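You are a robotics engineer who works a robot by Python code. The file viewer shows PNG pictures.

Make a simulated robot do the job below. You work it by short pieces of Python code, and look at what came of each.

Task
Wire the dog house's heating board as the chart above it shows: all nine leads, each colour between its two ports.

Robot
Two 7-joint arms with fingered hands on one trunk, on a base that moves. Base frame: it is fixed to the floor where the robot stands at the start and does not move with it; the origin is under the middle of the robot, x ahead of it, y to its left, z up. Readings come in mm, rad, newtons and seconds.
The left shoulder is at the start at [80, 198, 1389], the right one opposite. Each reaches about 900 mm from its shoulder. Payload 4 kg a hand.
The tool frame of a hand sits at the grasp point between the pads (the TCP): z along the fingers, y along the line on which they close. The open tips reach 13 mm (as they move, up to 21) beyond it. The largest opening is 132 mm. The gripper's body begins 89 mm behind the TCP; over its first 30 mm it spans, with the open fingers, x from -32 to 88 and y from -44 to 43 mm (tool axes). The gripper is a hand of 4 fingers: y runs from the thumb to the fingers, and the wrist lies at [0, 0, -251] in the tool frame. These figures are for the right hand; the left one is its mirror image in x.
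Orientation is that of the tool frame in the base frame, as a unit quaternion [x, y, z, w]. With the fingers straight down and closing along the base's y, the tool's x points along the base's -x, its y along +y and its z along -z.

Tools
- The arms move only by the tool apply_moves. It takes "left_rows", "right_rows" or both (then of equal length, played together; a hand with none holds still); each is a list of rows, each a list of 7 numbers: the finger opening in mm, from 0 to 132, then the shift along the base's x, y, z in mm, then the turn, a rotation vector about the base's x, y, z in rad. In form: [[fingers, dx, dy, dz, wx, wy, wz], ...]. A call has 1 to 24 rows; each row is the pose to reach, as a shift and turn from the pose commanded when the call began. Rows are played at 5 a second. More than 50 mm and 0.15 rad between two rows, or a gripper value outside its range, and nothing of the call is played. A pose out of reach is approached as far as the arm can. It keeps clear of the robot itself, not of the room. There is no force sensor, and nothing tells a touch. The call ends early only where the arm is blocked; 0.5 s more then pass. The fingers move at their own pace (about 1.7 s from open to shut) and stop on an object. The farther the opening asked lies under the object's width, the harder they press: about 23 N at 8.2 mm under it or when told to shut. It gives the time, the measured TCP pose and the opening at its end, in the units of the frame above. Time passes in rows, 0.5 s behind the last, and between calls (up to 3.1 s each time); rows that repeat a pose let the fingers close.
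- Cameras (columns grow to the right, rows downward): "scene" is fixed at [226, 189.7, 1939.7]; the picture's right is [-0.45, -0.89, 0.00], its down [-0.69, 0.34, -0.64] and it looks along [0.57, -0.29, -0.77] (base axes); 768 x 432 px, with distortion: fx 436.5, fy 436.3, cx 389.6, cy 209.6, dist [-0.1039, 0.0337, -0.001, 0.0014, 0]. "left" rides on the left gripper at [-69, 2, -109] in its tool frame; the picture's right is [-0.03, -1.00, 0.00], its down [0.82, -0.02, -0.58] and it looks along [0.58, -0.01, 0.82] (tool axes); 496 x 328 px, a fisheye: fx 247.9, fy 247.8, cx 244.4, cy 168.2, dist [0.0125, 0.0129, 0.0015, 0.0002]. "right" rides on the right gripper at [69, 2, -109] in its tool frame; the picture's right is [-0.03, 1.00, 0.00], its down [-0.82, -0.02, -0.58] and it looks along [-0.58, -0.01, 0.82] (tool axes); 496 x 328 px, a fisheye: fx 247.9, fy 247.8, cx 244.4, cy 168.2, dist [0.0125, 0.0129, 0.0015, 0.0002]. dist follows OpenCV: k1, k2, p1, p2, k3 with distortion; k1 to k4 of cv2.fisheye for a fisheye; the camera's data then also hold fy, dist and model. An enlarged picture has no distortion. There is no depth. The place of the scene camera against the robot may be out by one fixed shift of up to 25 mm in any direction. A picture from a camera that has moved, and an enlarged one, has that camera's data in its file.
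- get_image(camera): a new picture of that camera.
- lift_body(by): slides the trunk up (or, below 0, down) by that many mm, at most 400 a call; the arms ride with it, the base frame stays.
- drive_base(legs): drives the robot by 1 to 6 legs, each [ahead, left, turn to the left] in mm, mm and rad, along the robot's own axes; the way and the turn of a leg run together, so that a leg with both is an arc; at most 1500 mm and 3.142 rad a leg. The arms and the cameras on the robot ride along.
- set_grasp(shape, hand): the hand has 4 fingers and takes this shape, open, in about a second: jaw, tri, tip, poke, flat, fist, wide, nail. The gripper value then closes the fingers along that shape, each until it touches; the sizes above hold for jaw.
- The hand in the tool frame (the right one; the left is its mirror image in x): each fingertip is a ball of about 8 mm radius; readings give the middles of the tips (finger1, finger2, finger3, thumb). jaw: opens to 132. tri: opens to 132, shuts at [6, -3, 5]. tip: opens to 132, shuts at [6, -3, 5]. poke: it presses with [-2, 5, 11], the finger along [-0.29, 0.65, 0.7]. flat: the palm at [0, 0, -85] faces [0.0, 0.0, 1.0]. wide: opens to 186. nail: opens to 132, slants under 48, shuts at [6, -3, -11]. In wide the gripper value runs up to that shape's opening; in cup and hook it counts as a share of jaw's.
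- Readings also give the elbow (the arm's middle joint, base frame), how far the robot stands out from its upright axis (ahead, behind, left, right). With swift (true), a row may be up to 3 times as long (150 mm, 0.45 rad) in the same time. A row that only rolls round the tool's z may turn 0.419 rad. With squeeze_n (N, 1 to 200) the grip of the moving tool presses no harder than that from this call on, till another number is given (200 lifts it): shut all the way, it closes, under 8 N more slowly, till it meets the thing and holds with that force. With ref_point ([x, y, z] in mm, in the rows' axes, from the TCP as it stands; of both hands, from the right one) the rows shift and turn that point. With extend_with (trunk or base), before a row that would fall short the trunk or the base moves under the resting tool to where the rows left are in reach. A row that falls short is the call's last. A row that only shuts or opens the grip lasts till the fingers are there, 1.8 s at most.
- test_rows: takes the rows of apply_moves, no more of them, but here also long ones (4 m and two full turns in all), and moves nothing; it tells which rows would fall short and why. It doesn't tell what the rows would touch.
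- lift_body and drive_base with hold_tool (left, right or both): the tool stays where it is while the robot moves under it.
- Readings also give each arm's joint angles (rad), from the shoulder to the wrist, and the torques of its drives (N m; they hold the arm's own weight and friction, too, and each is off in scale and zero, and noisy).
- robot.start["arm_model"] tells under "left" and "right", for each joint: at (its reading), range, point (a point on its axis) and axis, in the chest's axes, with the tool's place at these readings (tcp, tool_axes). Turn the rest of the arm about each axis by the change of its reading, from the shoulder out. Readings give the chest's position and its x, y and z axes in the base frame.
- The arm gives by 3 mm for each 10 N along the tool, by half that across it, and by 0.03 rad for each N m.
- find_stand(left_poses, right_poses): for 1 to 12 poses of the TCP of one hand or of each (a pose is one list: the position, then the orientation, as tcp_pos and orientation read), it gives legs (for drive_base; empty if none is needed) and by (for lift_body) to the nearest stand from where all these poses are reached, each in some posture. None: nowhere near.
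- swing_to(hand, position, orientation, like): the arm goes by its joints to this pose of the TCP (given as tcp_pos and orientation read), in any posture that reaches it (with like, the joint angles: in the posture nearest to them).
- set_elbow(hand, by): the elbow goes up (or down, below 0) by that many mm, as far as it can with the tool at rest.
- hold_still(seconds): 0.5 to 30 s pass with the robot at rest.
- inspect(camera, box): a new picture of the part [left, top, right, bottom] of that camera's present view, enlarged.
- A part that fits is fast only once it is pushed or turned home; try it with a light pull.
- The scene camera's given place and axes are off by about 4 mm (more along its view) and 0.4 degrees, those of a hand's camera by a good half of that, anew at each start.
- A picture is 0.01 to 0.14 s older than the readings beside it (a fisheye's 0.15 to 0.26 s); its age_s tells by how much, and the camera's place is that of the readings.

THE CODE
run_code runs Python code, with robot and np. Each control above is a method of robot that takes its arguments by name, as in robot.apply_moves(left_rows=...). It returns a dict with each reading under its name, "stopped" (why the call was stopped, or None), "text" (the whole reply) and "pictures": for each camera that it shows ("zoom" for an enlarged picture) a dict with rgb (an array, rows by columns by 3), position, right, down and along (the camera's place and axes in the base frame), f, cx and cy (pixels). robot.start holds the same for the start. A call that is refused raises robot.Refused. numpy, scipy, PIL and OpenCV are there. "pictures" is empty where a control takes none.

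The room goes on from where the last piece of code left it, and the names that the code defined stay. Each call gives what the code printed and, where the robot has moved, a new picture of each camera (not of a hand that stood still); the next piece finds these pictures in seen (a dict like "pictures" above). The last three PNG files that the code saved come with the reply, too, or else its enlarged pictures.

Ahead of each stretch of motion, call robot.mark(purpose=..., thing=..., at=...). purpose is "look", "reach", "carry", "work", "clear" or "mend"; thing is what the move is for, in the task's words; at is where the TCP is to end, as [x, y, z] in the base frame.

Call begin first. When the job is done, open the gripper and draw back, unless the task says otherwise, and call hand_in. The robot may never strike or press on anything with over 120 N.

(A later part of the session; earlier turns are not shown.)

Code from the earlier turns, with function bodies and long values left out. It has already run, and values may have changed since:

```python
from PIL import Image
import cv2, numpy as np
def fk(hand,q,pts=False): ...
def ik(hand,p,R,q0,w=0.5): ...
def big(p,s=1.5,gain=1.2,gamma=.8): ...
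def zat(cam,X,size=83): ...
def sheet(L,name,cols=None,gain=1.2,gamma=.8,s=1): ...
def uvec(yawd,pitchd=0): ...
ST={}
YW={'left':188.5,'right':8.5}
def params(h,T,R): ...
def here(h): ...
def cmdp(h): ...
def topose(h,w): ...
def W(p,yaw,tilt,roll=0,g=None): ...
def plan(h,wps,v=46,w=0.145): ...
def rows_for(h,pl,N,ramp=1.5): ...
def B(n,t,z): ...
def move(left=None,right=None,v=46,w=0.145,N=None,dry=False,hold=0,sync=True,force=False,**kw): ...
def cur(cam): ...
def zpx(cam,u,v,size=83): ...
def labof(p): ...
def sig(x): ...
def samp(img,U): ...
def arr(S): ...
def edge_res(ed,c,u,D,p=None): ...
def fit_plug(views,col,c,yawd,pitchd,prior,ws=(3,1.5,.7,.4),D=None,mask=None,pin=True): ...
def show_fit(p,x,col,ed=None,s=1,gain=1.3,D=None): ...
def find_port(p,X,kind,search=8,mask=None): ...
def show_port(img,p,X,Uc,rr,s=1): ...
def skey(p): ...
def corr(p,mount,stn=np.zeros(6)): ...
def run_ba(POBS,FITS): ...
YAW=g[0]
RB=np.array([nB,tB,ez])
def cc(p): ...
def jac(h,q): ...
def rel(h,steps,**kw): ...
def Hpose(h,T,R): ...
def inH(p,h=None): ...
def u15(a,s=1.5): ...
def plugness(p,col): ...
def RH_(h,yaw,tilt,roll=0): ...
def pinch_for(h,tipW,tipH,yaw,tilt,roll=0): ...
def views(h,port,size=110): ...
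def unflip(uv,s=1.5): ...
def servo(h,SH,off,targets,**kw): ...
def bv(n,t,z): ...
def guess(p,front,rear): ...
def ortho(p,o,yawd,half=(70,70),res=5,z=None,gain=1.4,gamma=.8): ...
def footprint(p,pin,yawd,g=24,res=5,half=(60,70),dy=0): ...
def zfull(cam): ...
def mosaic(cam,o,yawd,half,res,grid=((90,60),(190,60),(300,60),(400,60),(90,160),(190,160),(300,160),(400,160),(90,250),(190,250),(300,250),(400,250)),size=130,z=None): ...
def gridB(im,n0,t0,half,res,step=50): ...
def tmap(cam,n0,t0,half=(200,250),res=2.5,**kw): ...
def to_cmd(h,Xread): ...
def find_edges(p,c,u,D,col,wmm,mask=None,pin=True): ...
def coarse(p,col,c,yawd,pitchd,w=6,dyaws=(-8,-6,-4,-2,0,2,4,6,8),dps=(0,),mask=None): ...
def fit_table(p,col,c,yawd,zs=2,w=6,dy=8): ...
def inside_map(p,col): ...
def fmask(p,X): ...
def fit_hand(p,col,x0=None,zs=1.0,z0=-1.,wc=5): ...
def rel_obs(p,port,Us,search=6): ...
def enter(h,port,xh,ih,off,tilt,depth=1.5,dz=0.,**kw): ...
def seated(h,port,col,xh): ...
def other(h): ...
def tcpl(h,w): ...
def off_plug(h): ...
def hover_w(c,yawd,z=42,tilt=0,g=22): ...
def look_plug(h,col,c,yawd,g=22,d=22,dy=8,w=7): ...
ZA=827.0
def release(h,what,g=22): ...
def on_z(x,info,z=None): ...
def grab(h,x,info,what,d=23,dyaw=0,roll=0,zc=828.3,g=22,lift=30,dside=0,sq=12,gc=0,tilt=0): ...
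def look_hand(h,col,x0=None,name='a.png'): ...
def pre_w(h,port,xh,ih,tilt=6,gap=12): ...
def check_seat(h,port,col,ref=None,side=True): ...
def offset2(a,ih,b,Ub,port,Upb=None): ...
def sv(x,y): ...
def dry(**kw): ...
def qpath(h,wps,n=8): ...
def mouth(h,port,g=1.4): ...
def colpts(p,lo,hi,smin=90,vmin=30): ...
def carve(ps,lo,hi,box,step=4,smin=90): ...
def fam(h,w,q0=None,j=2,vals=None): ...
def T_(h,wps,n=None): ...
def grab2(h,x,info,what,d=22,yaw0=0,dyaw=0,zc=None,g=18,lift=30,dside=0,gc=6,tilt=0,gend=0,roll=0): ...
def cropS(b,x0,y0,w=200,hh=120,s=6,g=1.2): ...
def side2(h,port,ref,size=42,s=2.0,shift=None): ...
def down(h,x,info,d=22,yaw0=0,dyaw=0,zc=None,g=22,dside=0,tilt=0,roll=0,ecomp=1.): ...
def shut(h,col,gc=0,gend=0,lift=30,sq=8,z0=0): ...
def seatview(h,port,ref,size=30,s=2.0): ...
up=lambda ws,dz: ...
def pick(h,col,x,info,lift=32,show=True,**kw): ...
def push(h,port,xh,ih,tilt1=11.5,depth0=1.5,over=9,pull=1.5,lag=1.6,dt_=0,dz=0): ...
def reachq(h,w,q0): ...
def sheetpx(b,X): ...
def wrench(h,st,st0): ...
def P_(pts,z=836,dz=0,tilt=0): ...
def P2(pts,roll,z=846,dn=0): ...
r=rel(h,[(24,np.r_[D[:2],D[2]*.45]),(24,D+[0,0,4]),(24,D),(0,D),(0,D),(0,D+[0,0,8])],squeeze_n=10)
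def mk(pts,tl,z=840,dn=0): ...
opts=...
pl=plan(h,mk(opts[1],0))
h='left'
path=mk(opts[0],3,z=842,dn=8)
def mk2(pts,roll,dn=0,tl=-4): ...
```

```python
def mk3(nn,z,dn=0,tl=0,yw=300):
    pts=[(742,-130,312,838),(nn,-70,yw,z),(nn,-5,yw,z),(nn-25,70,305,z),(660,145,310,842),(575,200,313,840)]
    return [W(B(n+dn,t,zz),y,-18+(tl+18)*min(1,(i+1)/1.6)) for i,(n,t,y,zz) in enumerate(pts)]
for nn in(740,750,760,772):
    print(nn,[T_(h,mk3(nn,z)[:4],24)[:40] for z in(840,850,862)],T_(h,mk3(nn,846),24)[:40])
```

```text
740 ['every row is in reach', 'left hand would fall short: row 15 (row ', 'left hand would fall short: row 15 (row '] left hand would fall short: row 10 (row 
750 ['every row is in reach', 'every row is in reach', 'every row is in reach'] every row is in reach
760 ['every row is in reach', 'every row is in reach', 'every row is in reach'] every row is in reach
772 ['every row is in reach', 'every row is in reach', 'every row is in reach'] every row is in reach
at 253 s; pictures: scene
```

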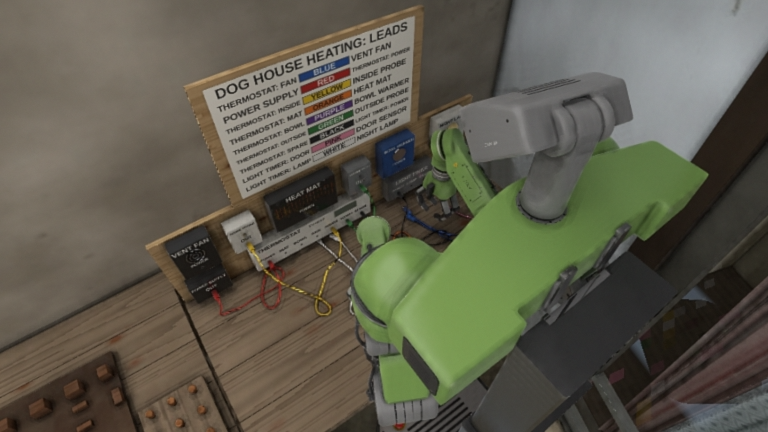

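```python
h='left'
path=mk3(760,852)
robot.mark(purpose='work',thing='white lead out of the green loop',at=tcpl(h,path[-1]))
r=move(left=path[:3]+[W(B(748,40,852),303,0)],v=28,w=.12,sync=False);print(r['left_joint angles'],r['left_fingertips'])
def both(u=248,v=215,sz=190):
    cur('left');cur('right');sheet([big(zpx('left',u,v,sz),1.9,1.4)[::-1,::-1],big(zpx('right',248,240,150),1.9,1.3)[::-1,::-1]],'a.png')
both()
```

```text
left n 10 at [732.52 154.68 851.83 302.77   0.1    0.05] err [-0.02 -1.8  -0.17 -0.23  0.1   0.05] grip 0.0
[0.396, -0.635, 0.929, 1.574, 2.251, 2.375, -0.866] [[-18.7, 6.4, -8.9], [18.2, 7.7, -10.2], [18.0, -8.2, -10.5], [-18.2, -7.6, -8.9]]
at 256 s; pictures: scene, left, a.png
```

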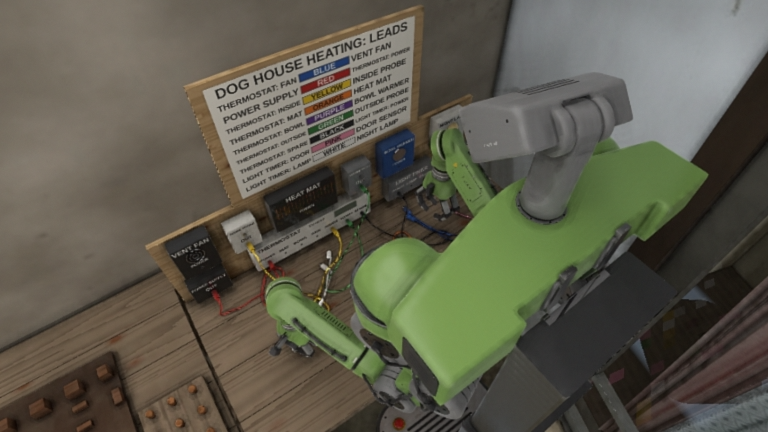

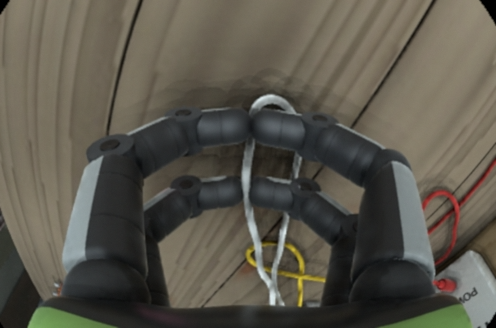

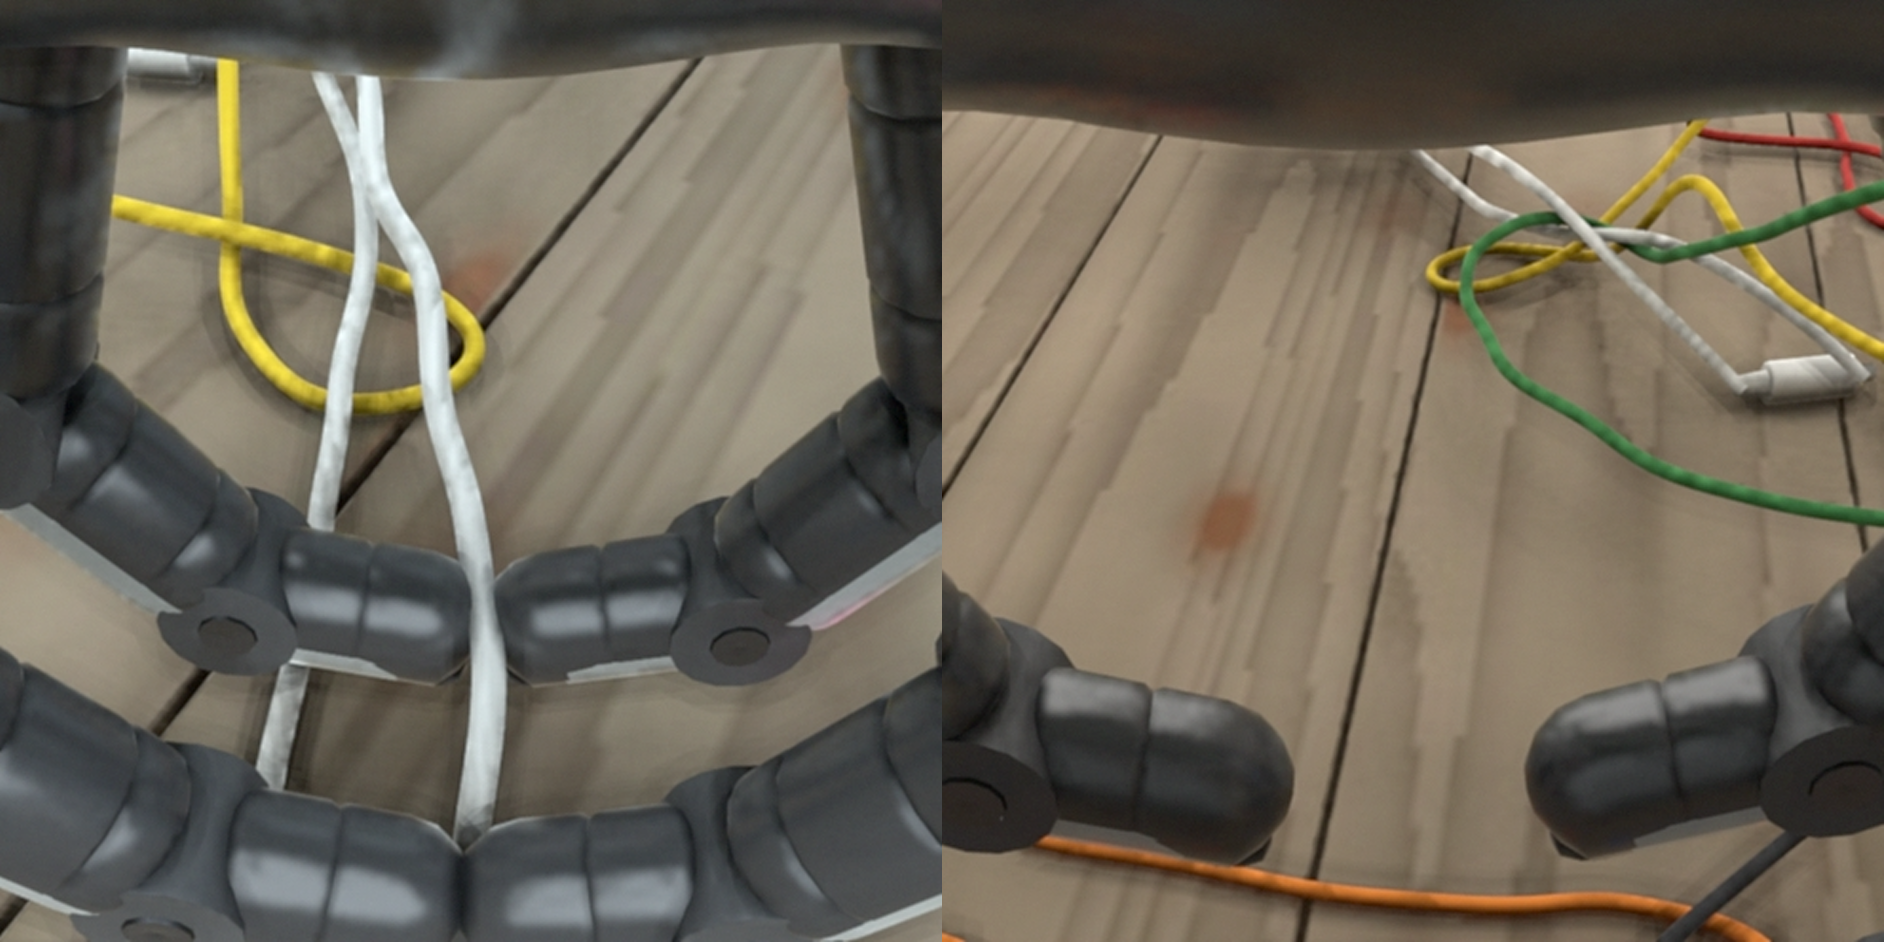

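```python
cur('scene');p=cc(zat('scene',B(860,-130,830),85))
im,px=ortho(p,B(870,-130,0),YAW,(110,130),4.5,z=830);
sheet([gridB(im,870,-130,(110,130),4.5),big(zat('right',B(880,-160,835),60),1.6,1.3)[::-1,::-1]],'a.png')
```

```text
at 258 s; pictures: none, as the robot has not moved
```

View a.png

```text
The path a.png is not an absolute path, it should start with `/`. Maybe you meant /a.png?
```

```python
Image.fromarray(im).save('b.png');Image.fromarray(big(zat('right',B(880,-160,835),60),1.8,1.3)[::-1,::-1]).save('c.png')
```

```text
at 258 s; pictures: b.png, c.png
```

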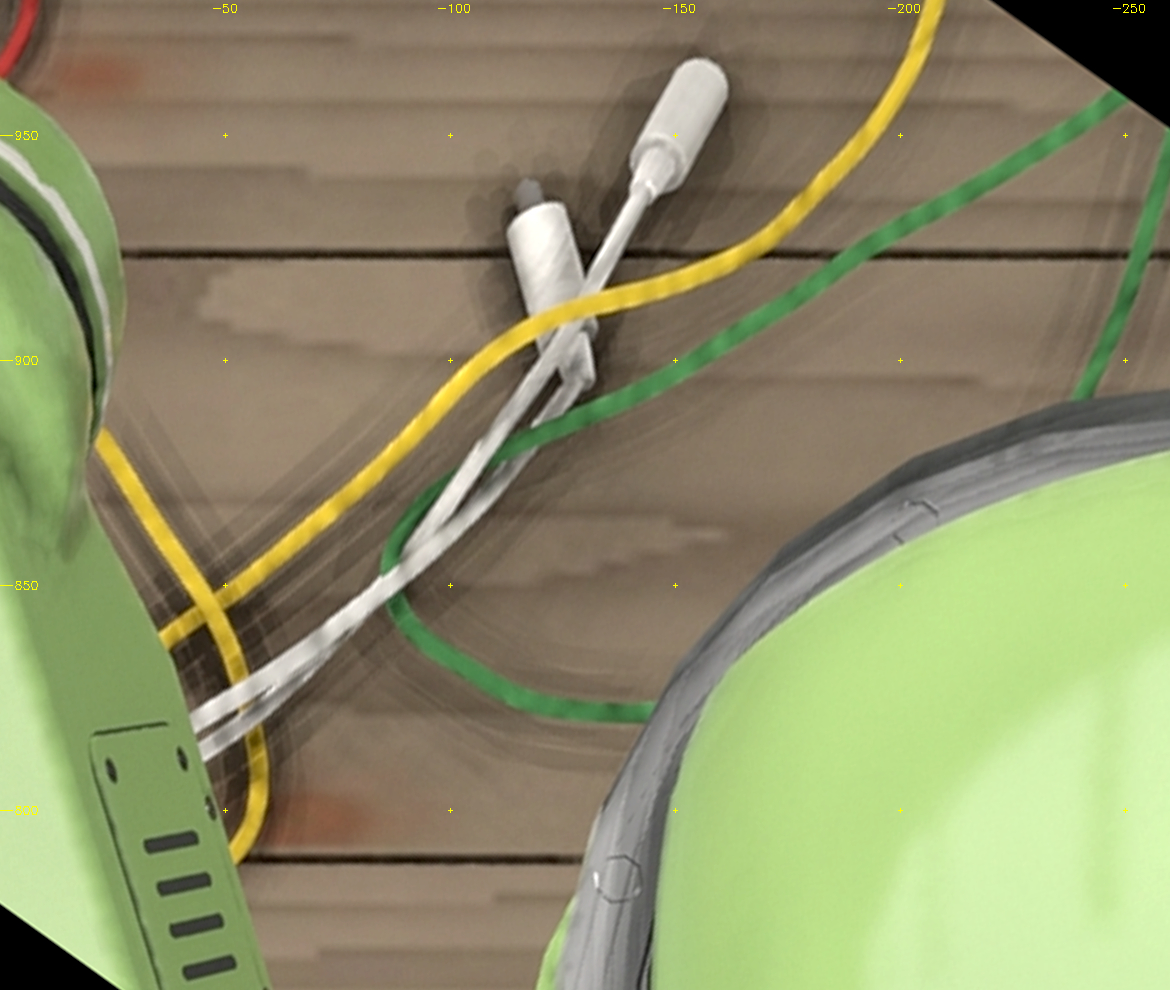

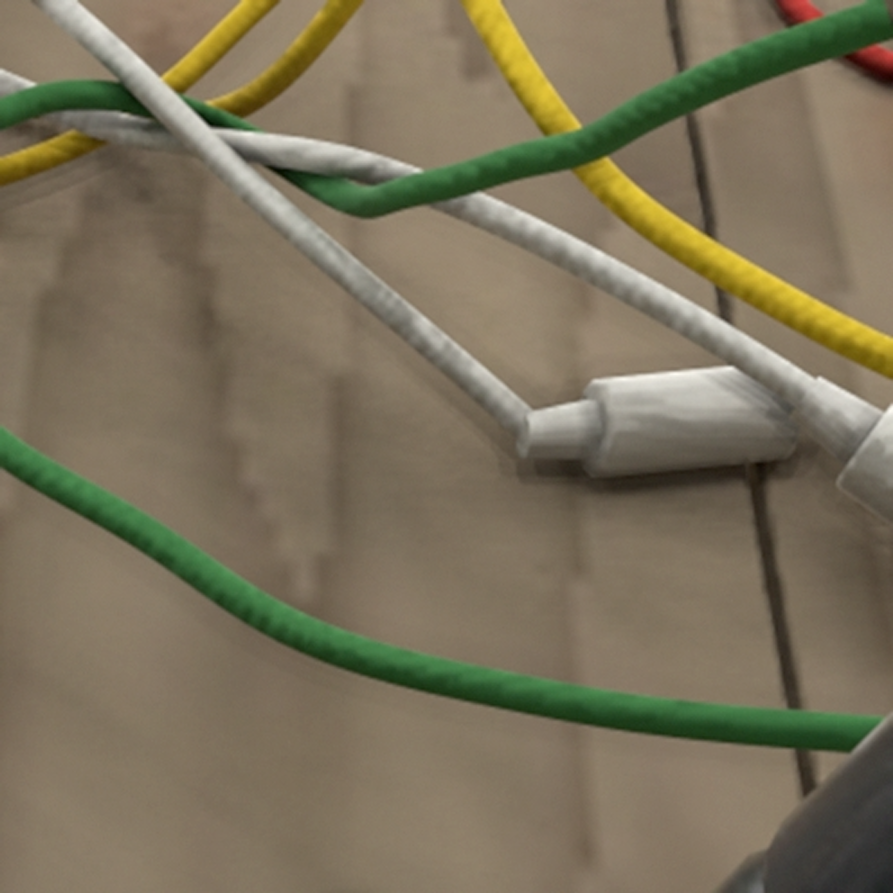

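```python
h='left';stw=dict(ST)
r=move(left=[W(B(722,80,854),305,0),W(B(690,115,854),308,0)],v=15,sync=False);print(wrench(h,ST,stw)[0],r['left_fingertips'])
def top(n=850,t=-90,half=(130,170),res=4,size=110):
    cur('scene');p=cc(zat('scene',B(n,t,830),size));im,px=ortho(p,B(n,t,0),YAW,half,res,z=828);Image.fromarray(gridB(im,n,t,half,res)).save('b.png')
top();cur('right');Image.fromarray(big(zat('right',B(850,-110,840),80),1.8,1.3)[::-1,::-1]).save('c.png')
```

```text
left n 8 at [662.65 220.71 853.79 307.69  -0.36  -0.05] err [-0.87 -0.78 -0.21 -0.31 -0.36 -0.05] grip 0.0
[-0.65  0.55 -0.9 ] [[-18.3, 5.2, -10.1], [18.2, 7.7, -10.2], [18.0, -8.2, -10.5], [-18.2, -7.6, -8.9]]
at 261 s; pictures: scene, left, b.png, c.png
```

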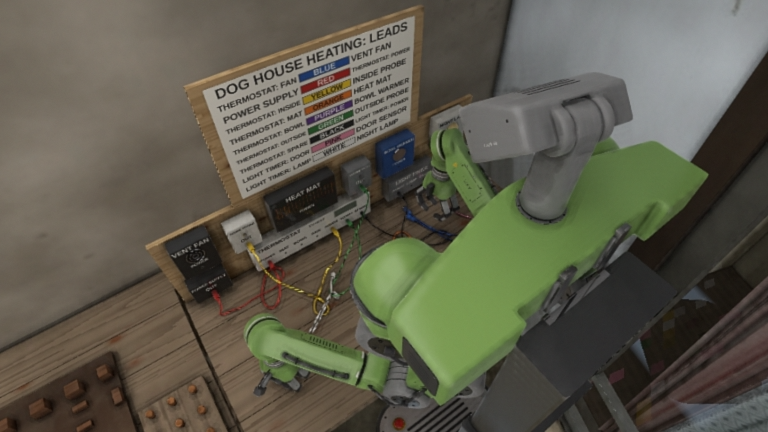

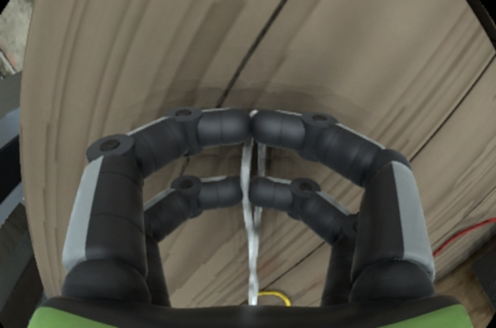

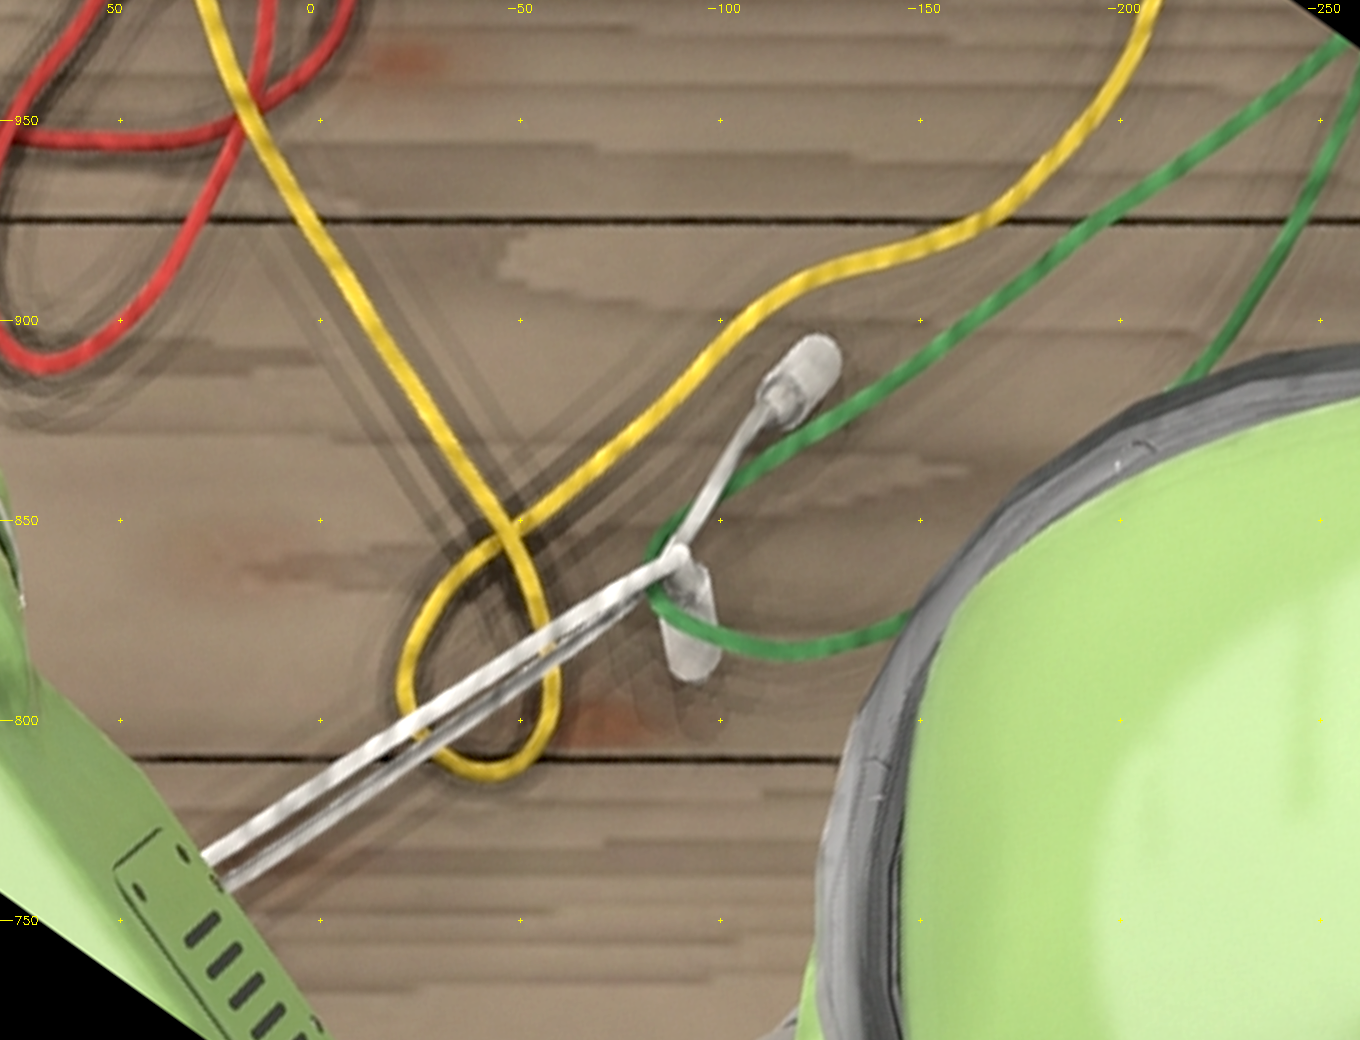

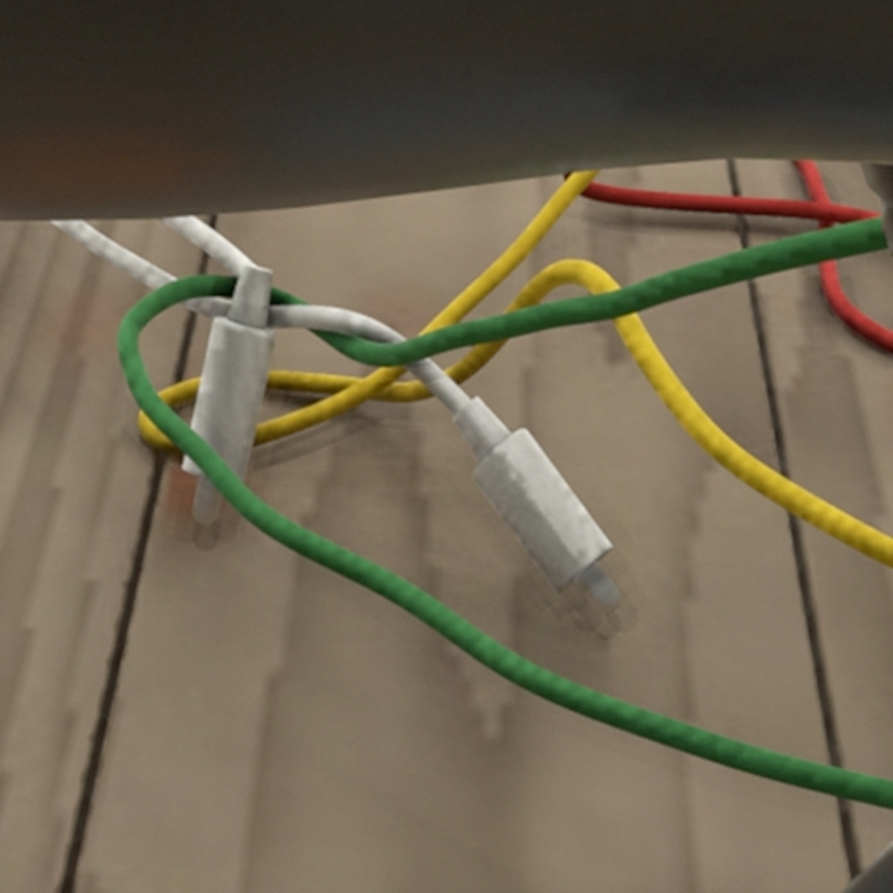

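```python
r=move(left=[W(B(680,130,885),308,0),W(B(662,152,905),308,0)],v=16,sync=False);print(wrench(h,ST,stw)[0],r['left_fingertips'])
top(820,-50);cur('right');Image.fromarray(big(zat('right',B(830,-100,840),80),1.8,1.3)[::-1,::-1]).save('c.png')
```

```text
STOPPED stopped in row 3 (left hand): the arm was blocked (arm near the robot's body); the commanded pose is now the measured one
left n 6 at [662.84 221.39 859.37 307.69  -0.41   0.05] err [ 32.76 -32.26 -45.63  -0.31  -0.41   0.05] grip 0.0
[-0.46  0.09 -0.88] [[-18.3, 5.2, -10.1], [18.2, 7.7, -10.2], [18.0, -8.2, -10.5], [-18.2, -7.6, -8.9]]
at 264 s; pictures: scene, left, b.png, c.png
```

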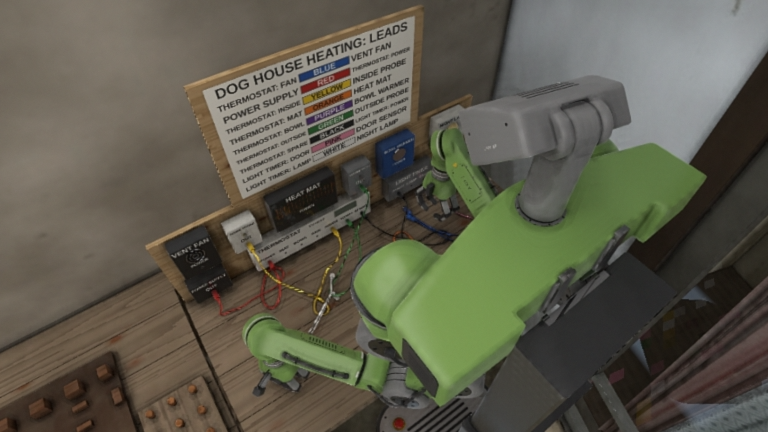

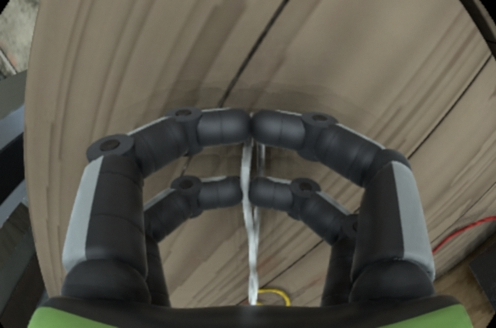

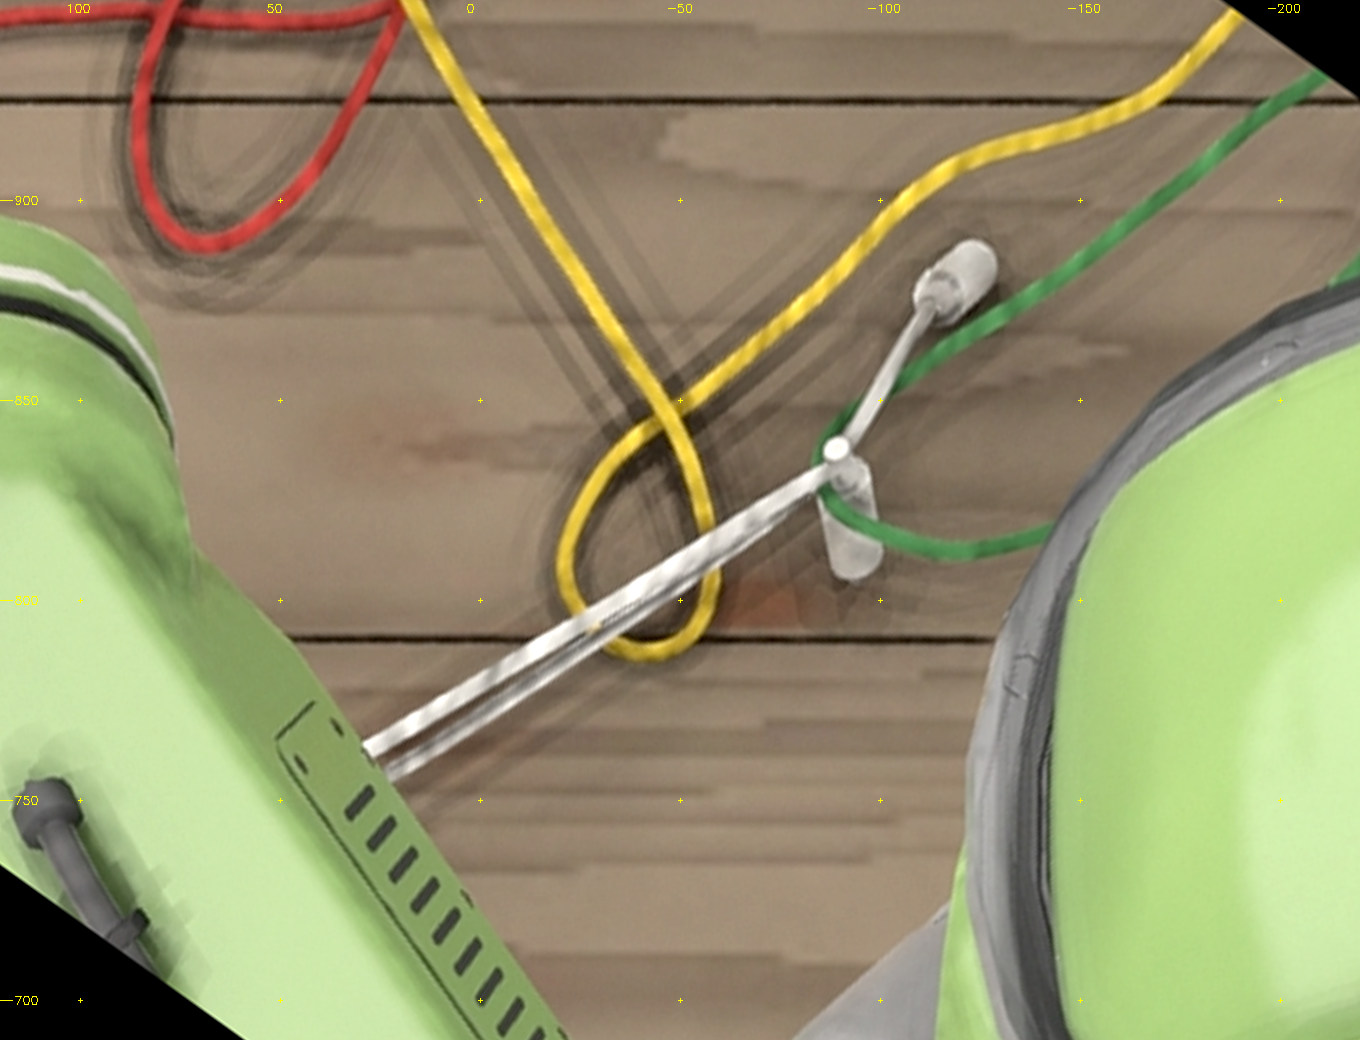

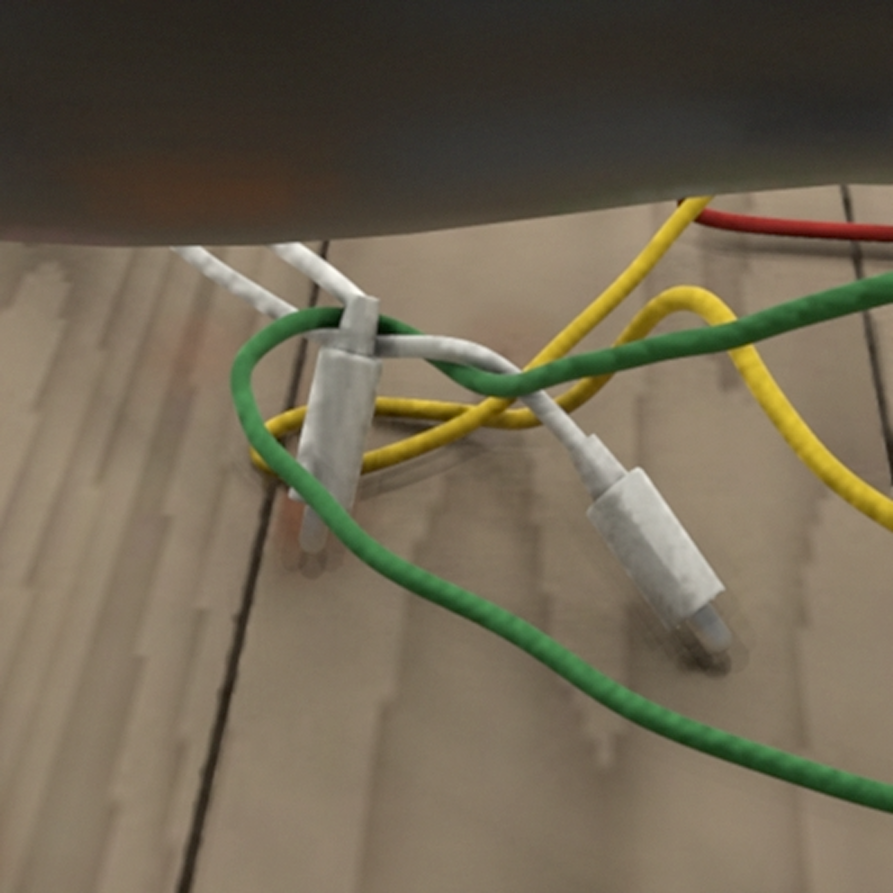

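```python
YW[h]=here(h)[3]
r=move(left=[W(B(692,145,868),306,0),W(B(688,172,880),305,0)],v=16,sync=False);print(wrench(h,ST,stw)[0],r['left_fingertips'])
top(820,-50);cur('right');Image.fromarray(big(zat('right',B(830,-100,840),80),1.8,1.3)[::-1,::-1]).save('c.png')
```

```text
left n 6 at [650.35 277.99 879.02 305.08   0.05  -0.1 ] err [-2.29  0.52 -0.98  0.08  0.05 -0.1 ] grip 0.0
[ 1.52  0.85 -0.2 ] [[-18.3, 5.2, -10.1], [18.2, 7.7, -10.2], [18.0, -8.2, -10.5], [-18.2, -7.6, -8.9]]
at 267 s; pictures: scene, left, b.png, c.png
```

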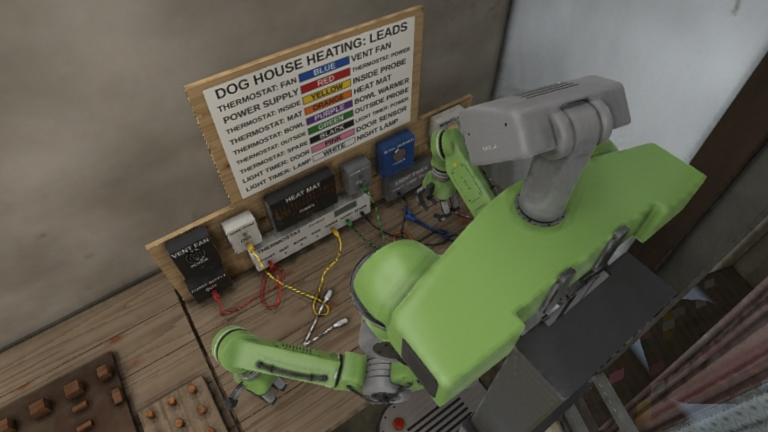

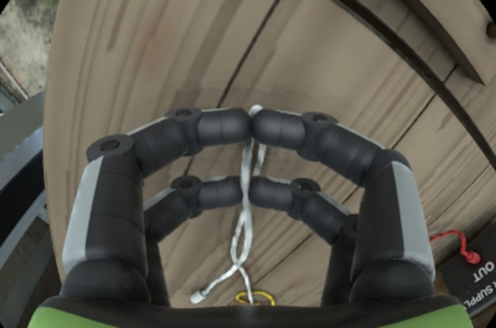

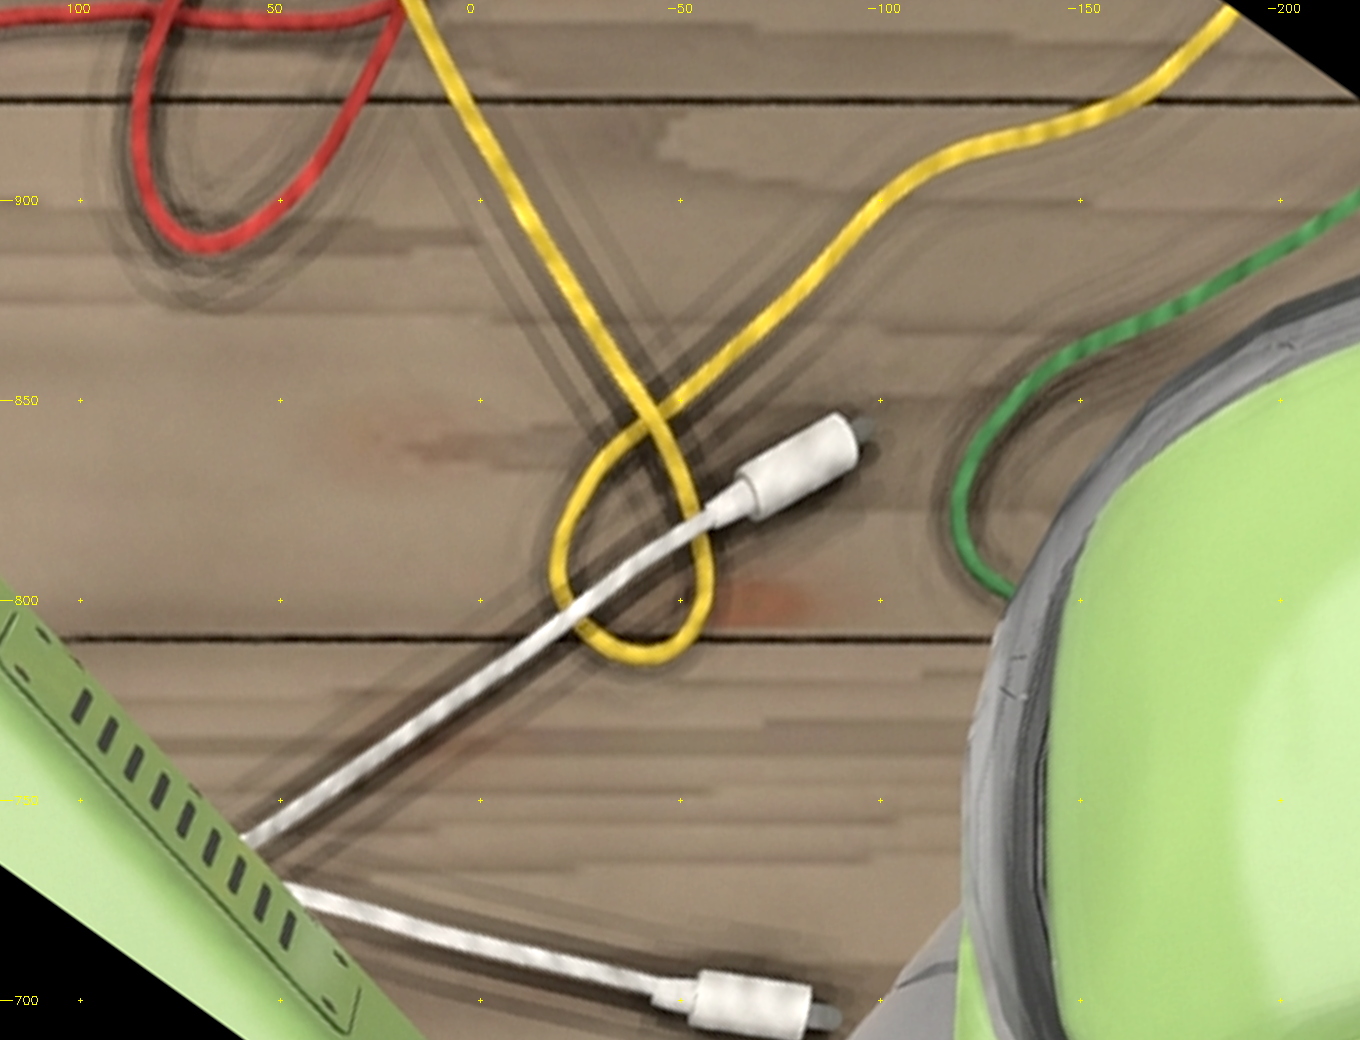

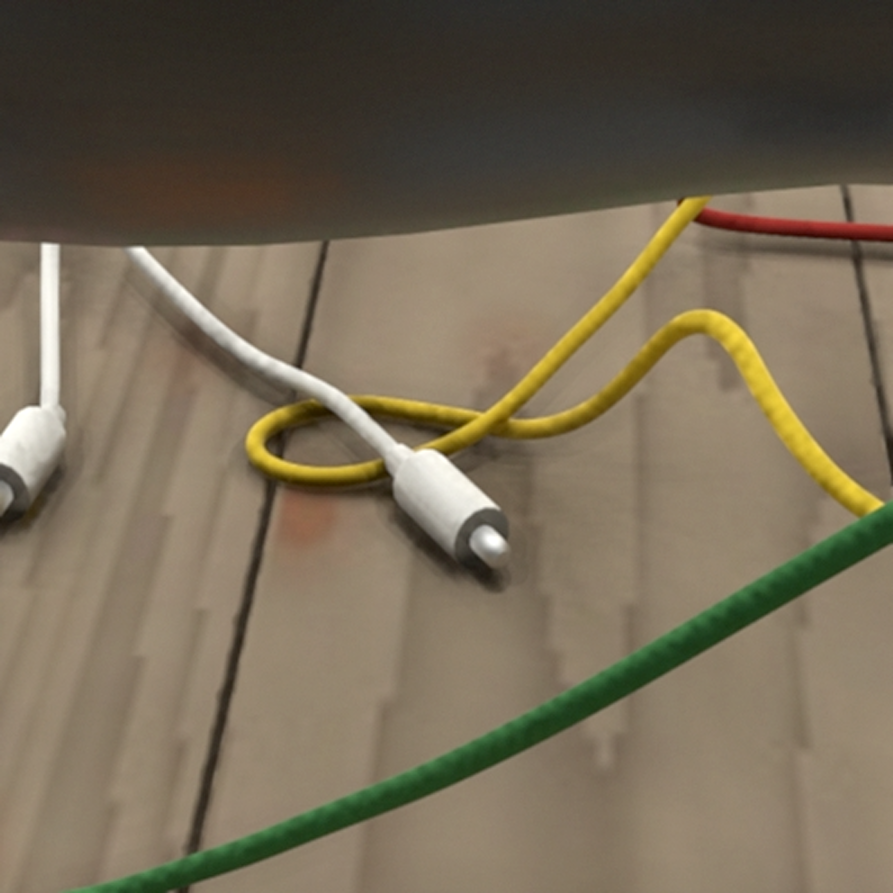

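```python
h='left'
def clear_(h,wps,n=10):
    pl=plan(h,wps);rows,D=rows_for(h,pl,n,.5);q=np.array(ST[h+'_joint angles']);Rc=np.array(ST['chest axes']);c=np.array(ST['chest position']);o=[]
    for d in D:
        T,R=topose(h,d[:6]);q,e=ik(h,Rc@(T-c),Rc@R,q,.5);P=fk(h,q,True)[2];o.append((round(np.linalg.norm(P[5]-P[1])),round(q[1],2),round(q[5],2),round(e)))
    print(o,'shoulder',np.round(RB@(Rc.T@P[1]+c)))
print('now');clear_(h,[W(B(690,115,859),307,0)],2)
for yw,tl in((295,30),(295,38),(310,38)):
    path=[W(B(630,172,866),302,tl*.5),W(B(550,128,858),yw,tl*.9),W(B(497,85,858),yw,tl)]
    clear_(h,path);print(yw,tl,T_(h,path,24)[:100],'|',T_(h,[W(w[0][:3]+bv(0,-25,10),*w[0][3:5]) for w in path],24)[:100])
```

```text
now
[(363, np.float64(-0.64), np.float64(2.46), 0), (354, np.float64(-0.68), np.float64(2.42), 0)] shoulder [ 472.  -51. 1319.]
[(378, np.float64(-0.6), np.float64(2.51), 0), (384, np.float64(-0.61), np.float64(2.55), 0), (390, np.float64(-0.63), np.float64(2.59), 0), (397, np.float64(-0.66), np.float64(2.64), 0), (400, np.float64(-0.71), np.float64(2.68), 0), (400, np.float64(-0.78), np.float64(2.71), 0), (397, np.float64(-0.85), np.float64(2.73), 0), (391, np.float64(-0.92), np.float64(2.73), 0), (383, np.float64(-1.0), np.float64(2.73), 0), (374, np.float64(-1.09), np.float64(2.71), 0)] shoulder [ 472.  -51. 1319.]
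295 30 every row is in reach | every row is in reach
[(380, np.float64(-0.59), np.float64(2.52), 0), (387, np.float64(-0.6), np.float64(2.56), 0), (397, np.float64(-0.6), np.float64(2.61), 0), (408, np.float64(-0.62), np.float64(2.67), 0), (417, np.float64(-0.65), np.float64(2.72), 0), (423, np.float64(-0.69), np.float64(2.77), 0), (426, np.float64(-0.75), np.float64(2.79), 0), (422, np.float64(-0.82), np.float64(2.8), 0), (416, np.float64(-0.89), np.float64(2.84), 1), (406, np.float64(-0.97), np.float64(2.84), 5)] shoulder [ 472.  -51. 1319.]
295 38 every row is in reach | left hand would fall short: row 21, 22, 23, 24 (row 21: joint 3, 6 at its end (1 is at the shoulder)
[(380, np.float64(-0.59), np.float64(2.52), 0), (388, np.float64(-0.6), np.float64(2.56), 0), (397, np.float64(-0.6), np.float64(2.61), 0), (408, np.float64(-0.62), np.float64(2.67), 0), (413, np.float64(-0.65), np.float64(2.72), 0), (413, np.float64(-0.71), np.float64(2.76), 0), (412, np.float64(-0.79), np.float64(2.8), 0), (410, np.float64(-0.86), np.float64(2.81), 0), (406, np.float64(-0.94), np.float64(2.81), 0), (399, np.float64(-1.01), np.float64(2.84), 0)] shoulder [ 472.  -51. 1319.]
310 38 every row is in reach | every row is in reach
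at 267 s; pictures: scene
```

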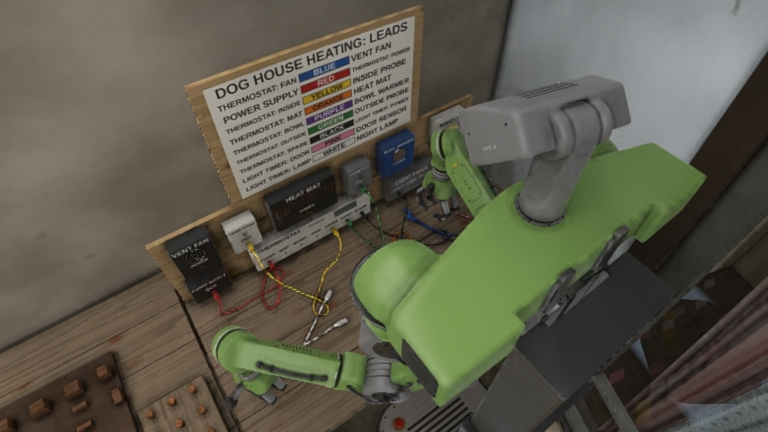

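```python
h='left'
robot.mark(purpose='clear',thing='white lead',at=tcpl(h,np.r_[B(688,174,834),305,0,0]))
r=rel(h,[(0,bv(0,1,-22)),(0,bv(0,2,-42)),(0,bv(0,2,-48)),(34,bv(0,2,-48))])
cur('scene');p=cc(zat('scene',B(825,-70,830),72));xw1,iw1=fit_table(p,'white',B(840,-92,0),-51,w=8,dy=10,zs=3);print(RB@xw1[:3])
top(780,20,(130,200),3.5,130)
```

```text
left at [651.72 279.15 832.3  304.97   0.    -0.  ] err [-0.61 -0.3   0.3  -0.03  0.   -0.  ] grip 35.6 tq [-0.39, 5.28, 10.18, 5.28, -0.11, 0.2, 0.01]
white fit [840.66  51.5  827.23 -39.41   0.27] rms 1.07 n 30 score 0.24 sd [1.73 0.43 2.96]
[838.37 -80.59 827.23]
at 269 s; pictures: scene, left, b.png
```

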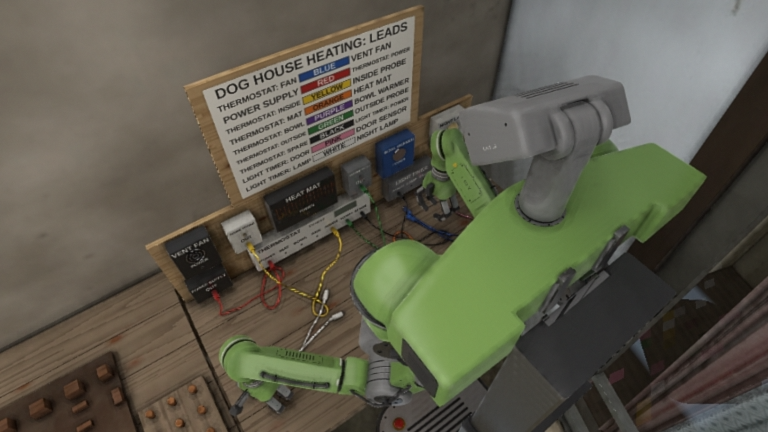

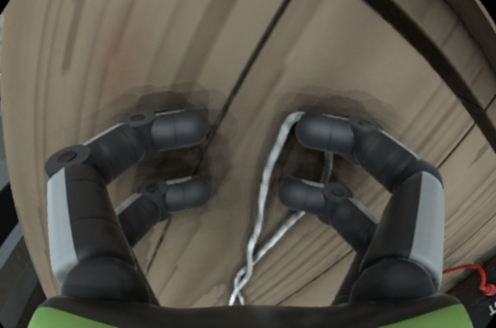

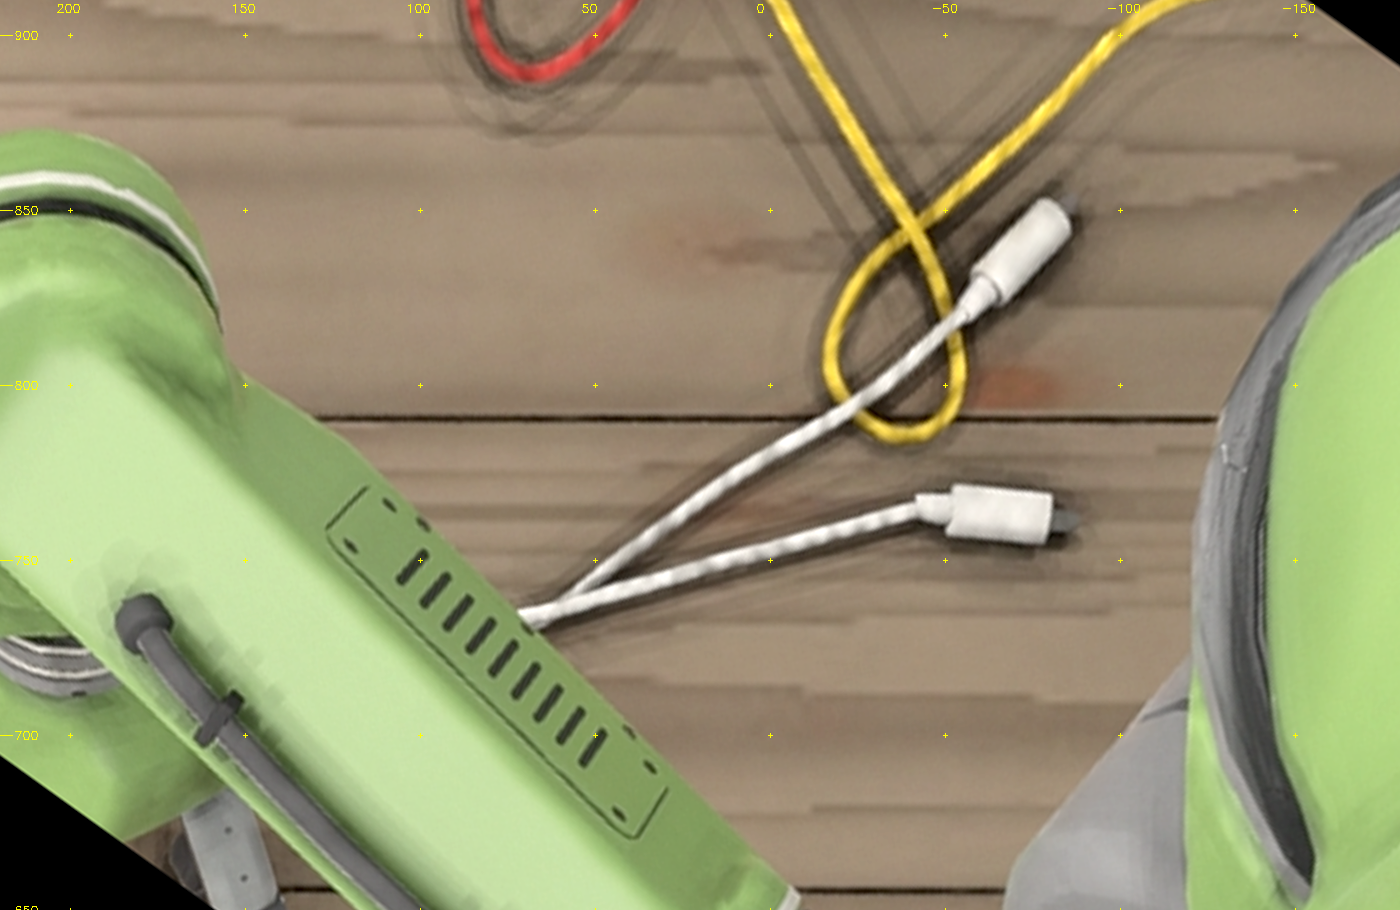

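```python
h='left'
r=rel(h,[(52,bv(0,0,4)),(70,bv(2,3,16)),(80,bv(8,10,40)),(80,bv(22,24,62))])
cur('left');Image.fromarray(big(zpx('left',270,130,280),1.6,1.4)).save('a.png')
```

```text
left at [668.15 306.66 893.08 304.97  -0.05  -0.15] err [-2.16  0.07 -0.92 -0.03 -0.05 -0.15] grip 80.3 tq [-0.78, 6.96, 11.38, 5.94, 0.01, 0.05, 0.09]
at 270 s; pictures: scene, left, a.png
```

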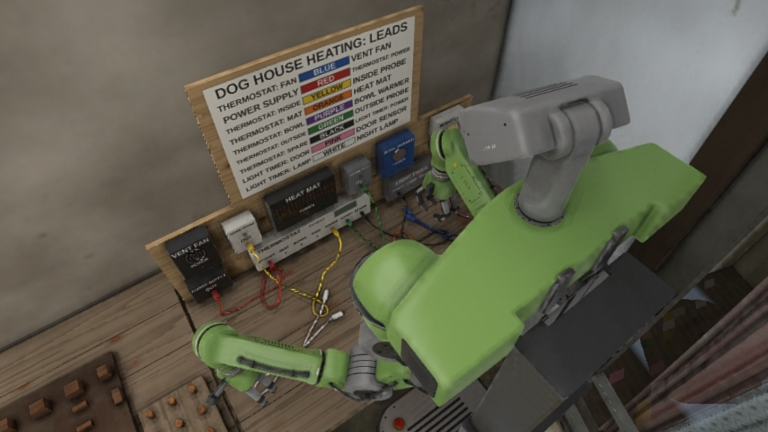

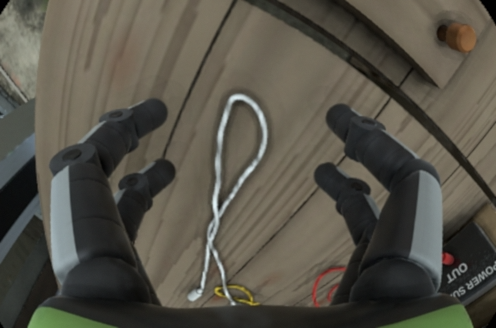

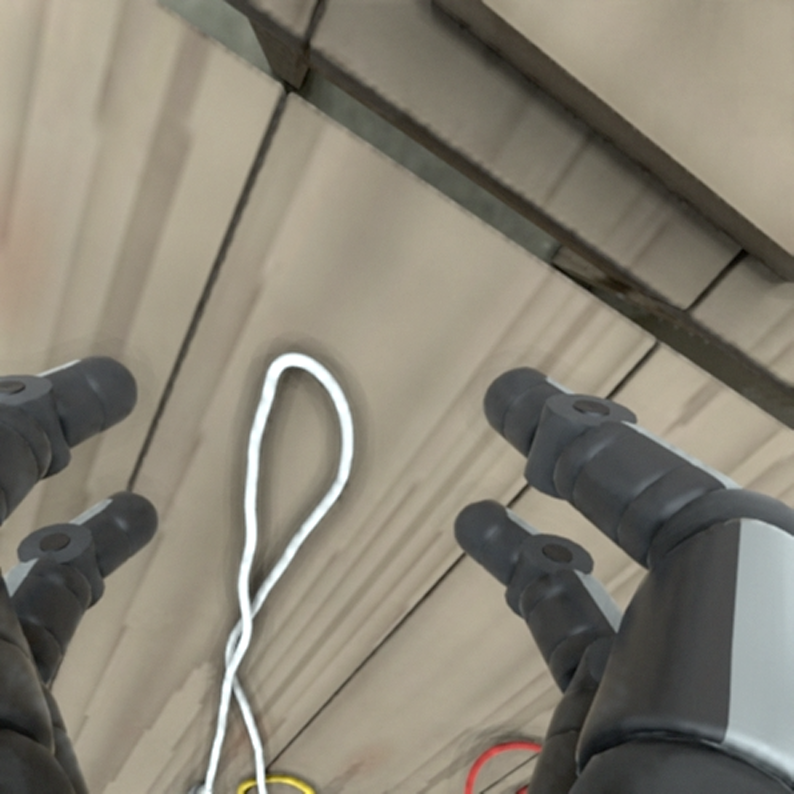

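```python
cW=B(849,-81,ZA);hw=hover_w(cW,-33,z=48,tilt=-4)
wr=[W(B(800,-310,932),62,2),W(B(795,-175,908),10,-2),hw]
wl=[W(B(790,260,960),295,12),W(B(850,305,1000),288,24)]
robot.mark(purpose='reach',thing='white plug',at=tcpl('right',np.r_[cW-21*uvec(-33),-33,-6,0]))
r=move(left=wl,right=wr,sync=False)
x,info=look_plug('right','white',cW,-33,w=8,dy=12);print(r['right_joint angles'])
```

```text
left n 19 at [790.8  434.61 998.03 288.05  24.3   -0.06] err [-1.05  0.44 -1.97  0.05  0.3  -0.06] grip 80.2
right n 19 at [826.07  68.07 878.17 -32.92  -4.46   0.12] err [ 0.01 -1.03  1.98  0.08 -0.46  0.12] grip 22.0
white fit [849.45  53.34 830.97 -34.66  -2.03] rms 0.29 n 61 score 0.44 sd [0.28 0.18 0.42]
[-0.833, 0.572, 0.044, 1.255, 2.328, 2.379, 2.255]
at 275 s; pictures: scene, right, left, a.png
```

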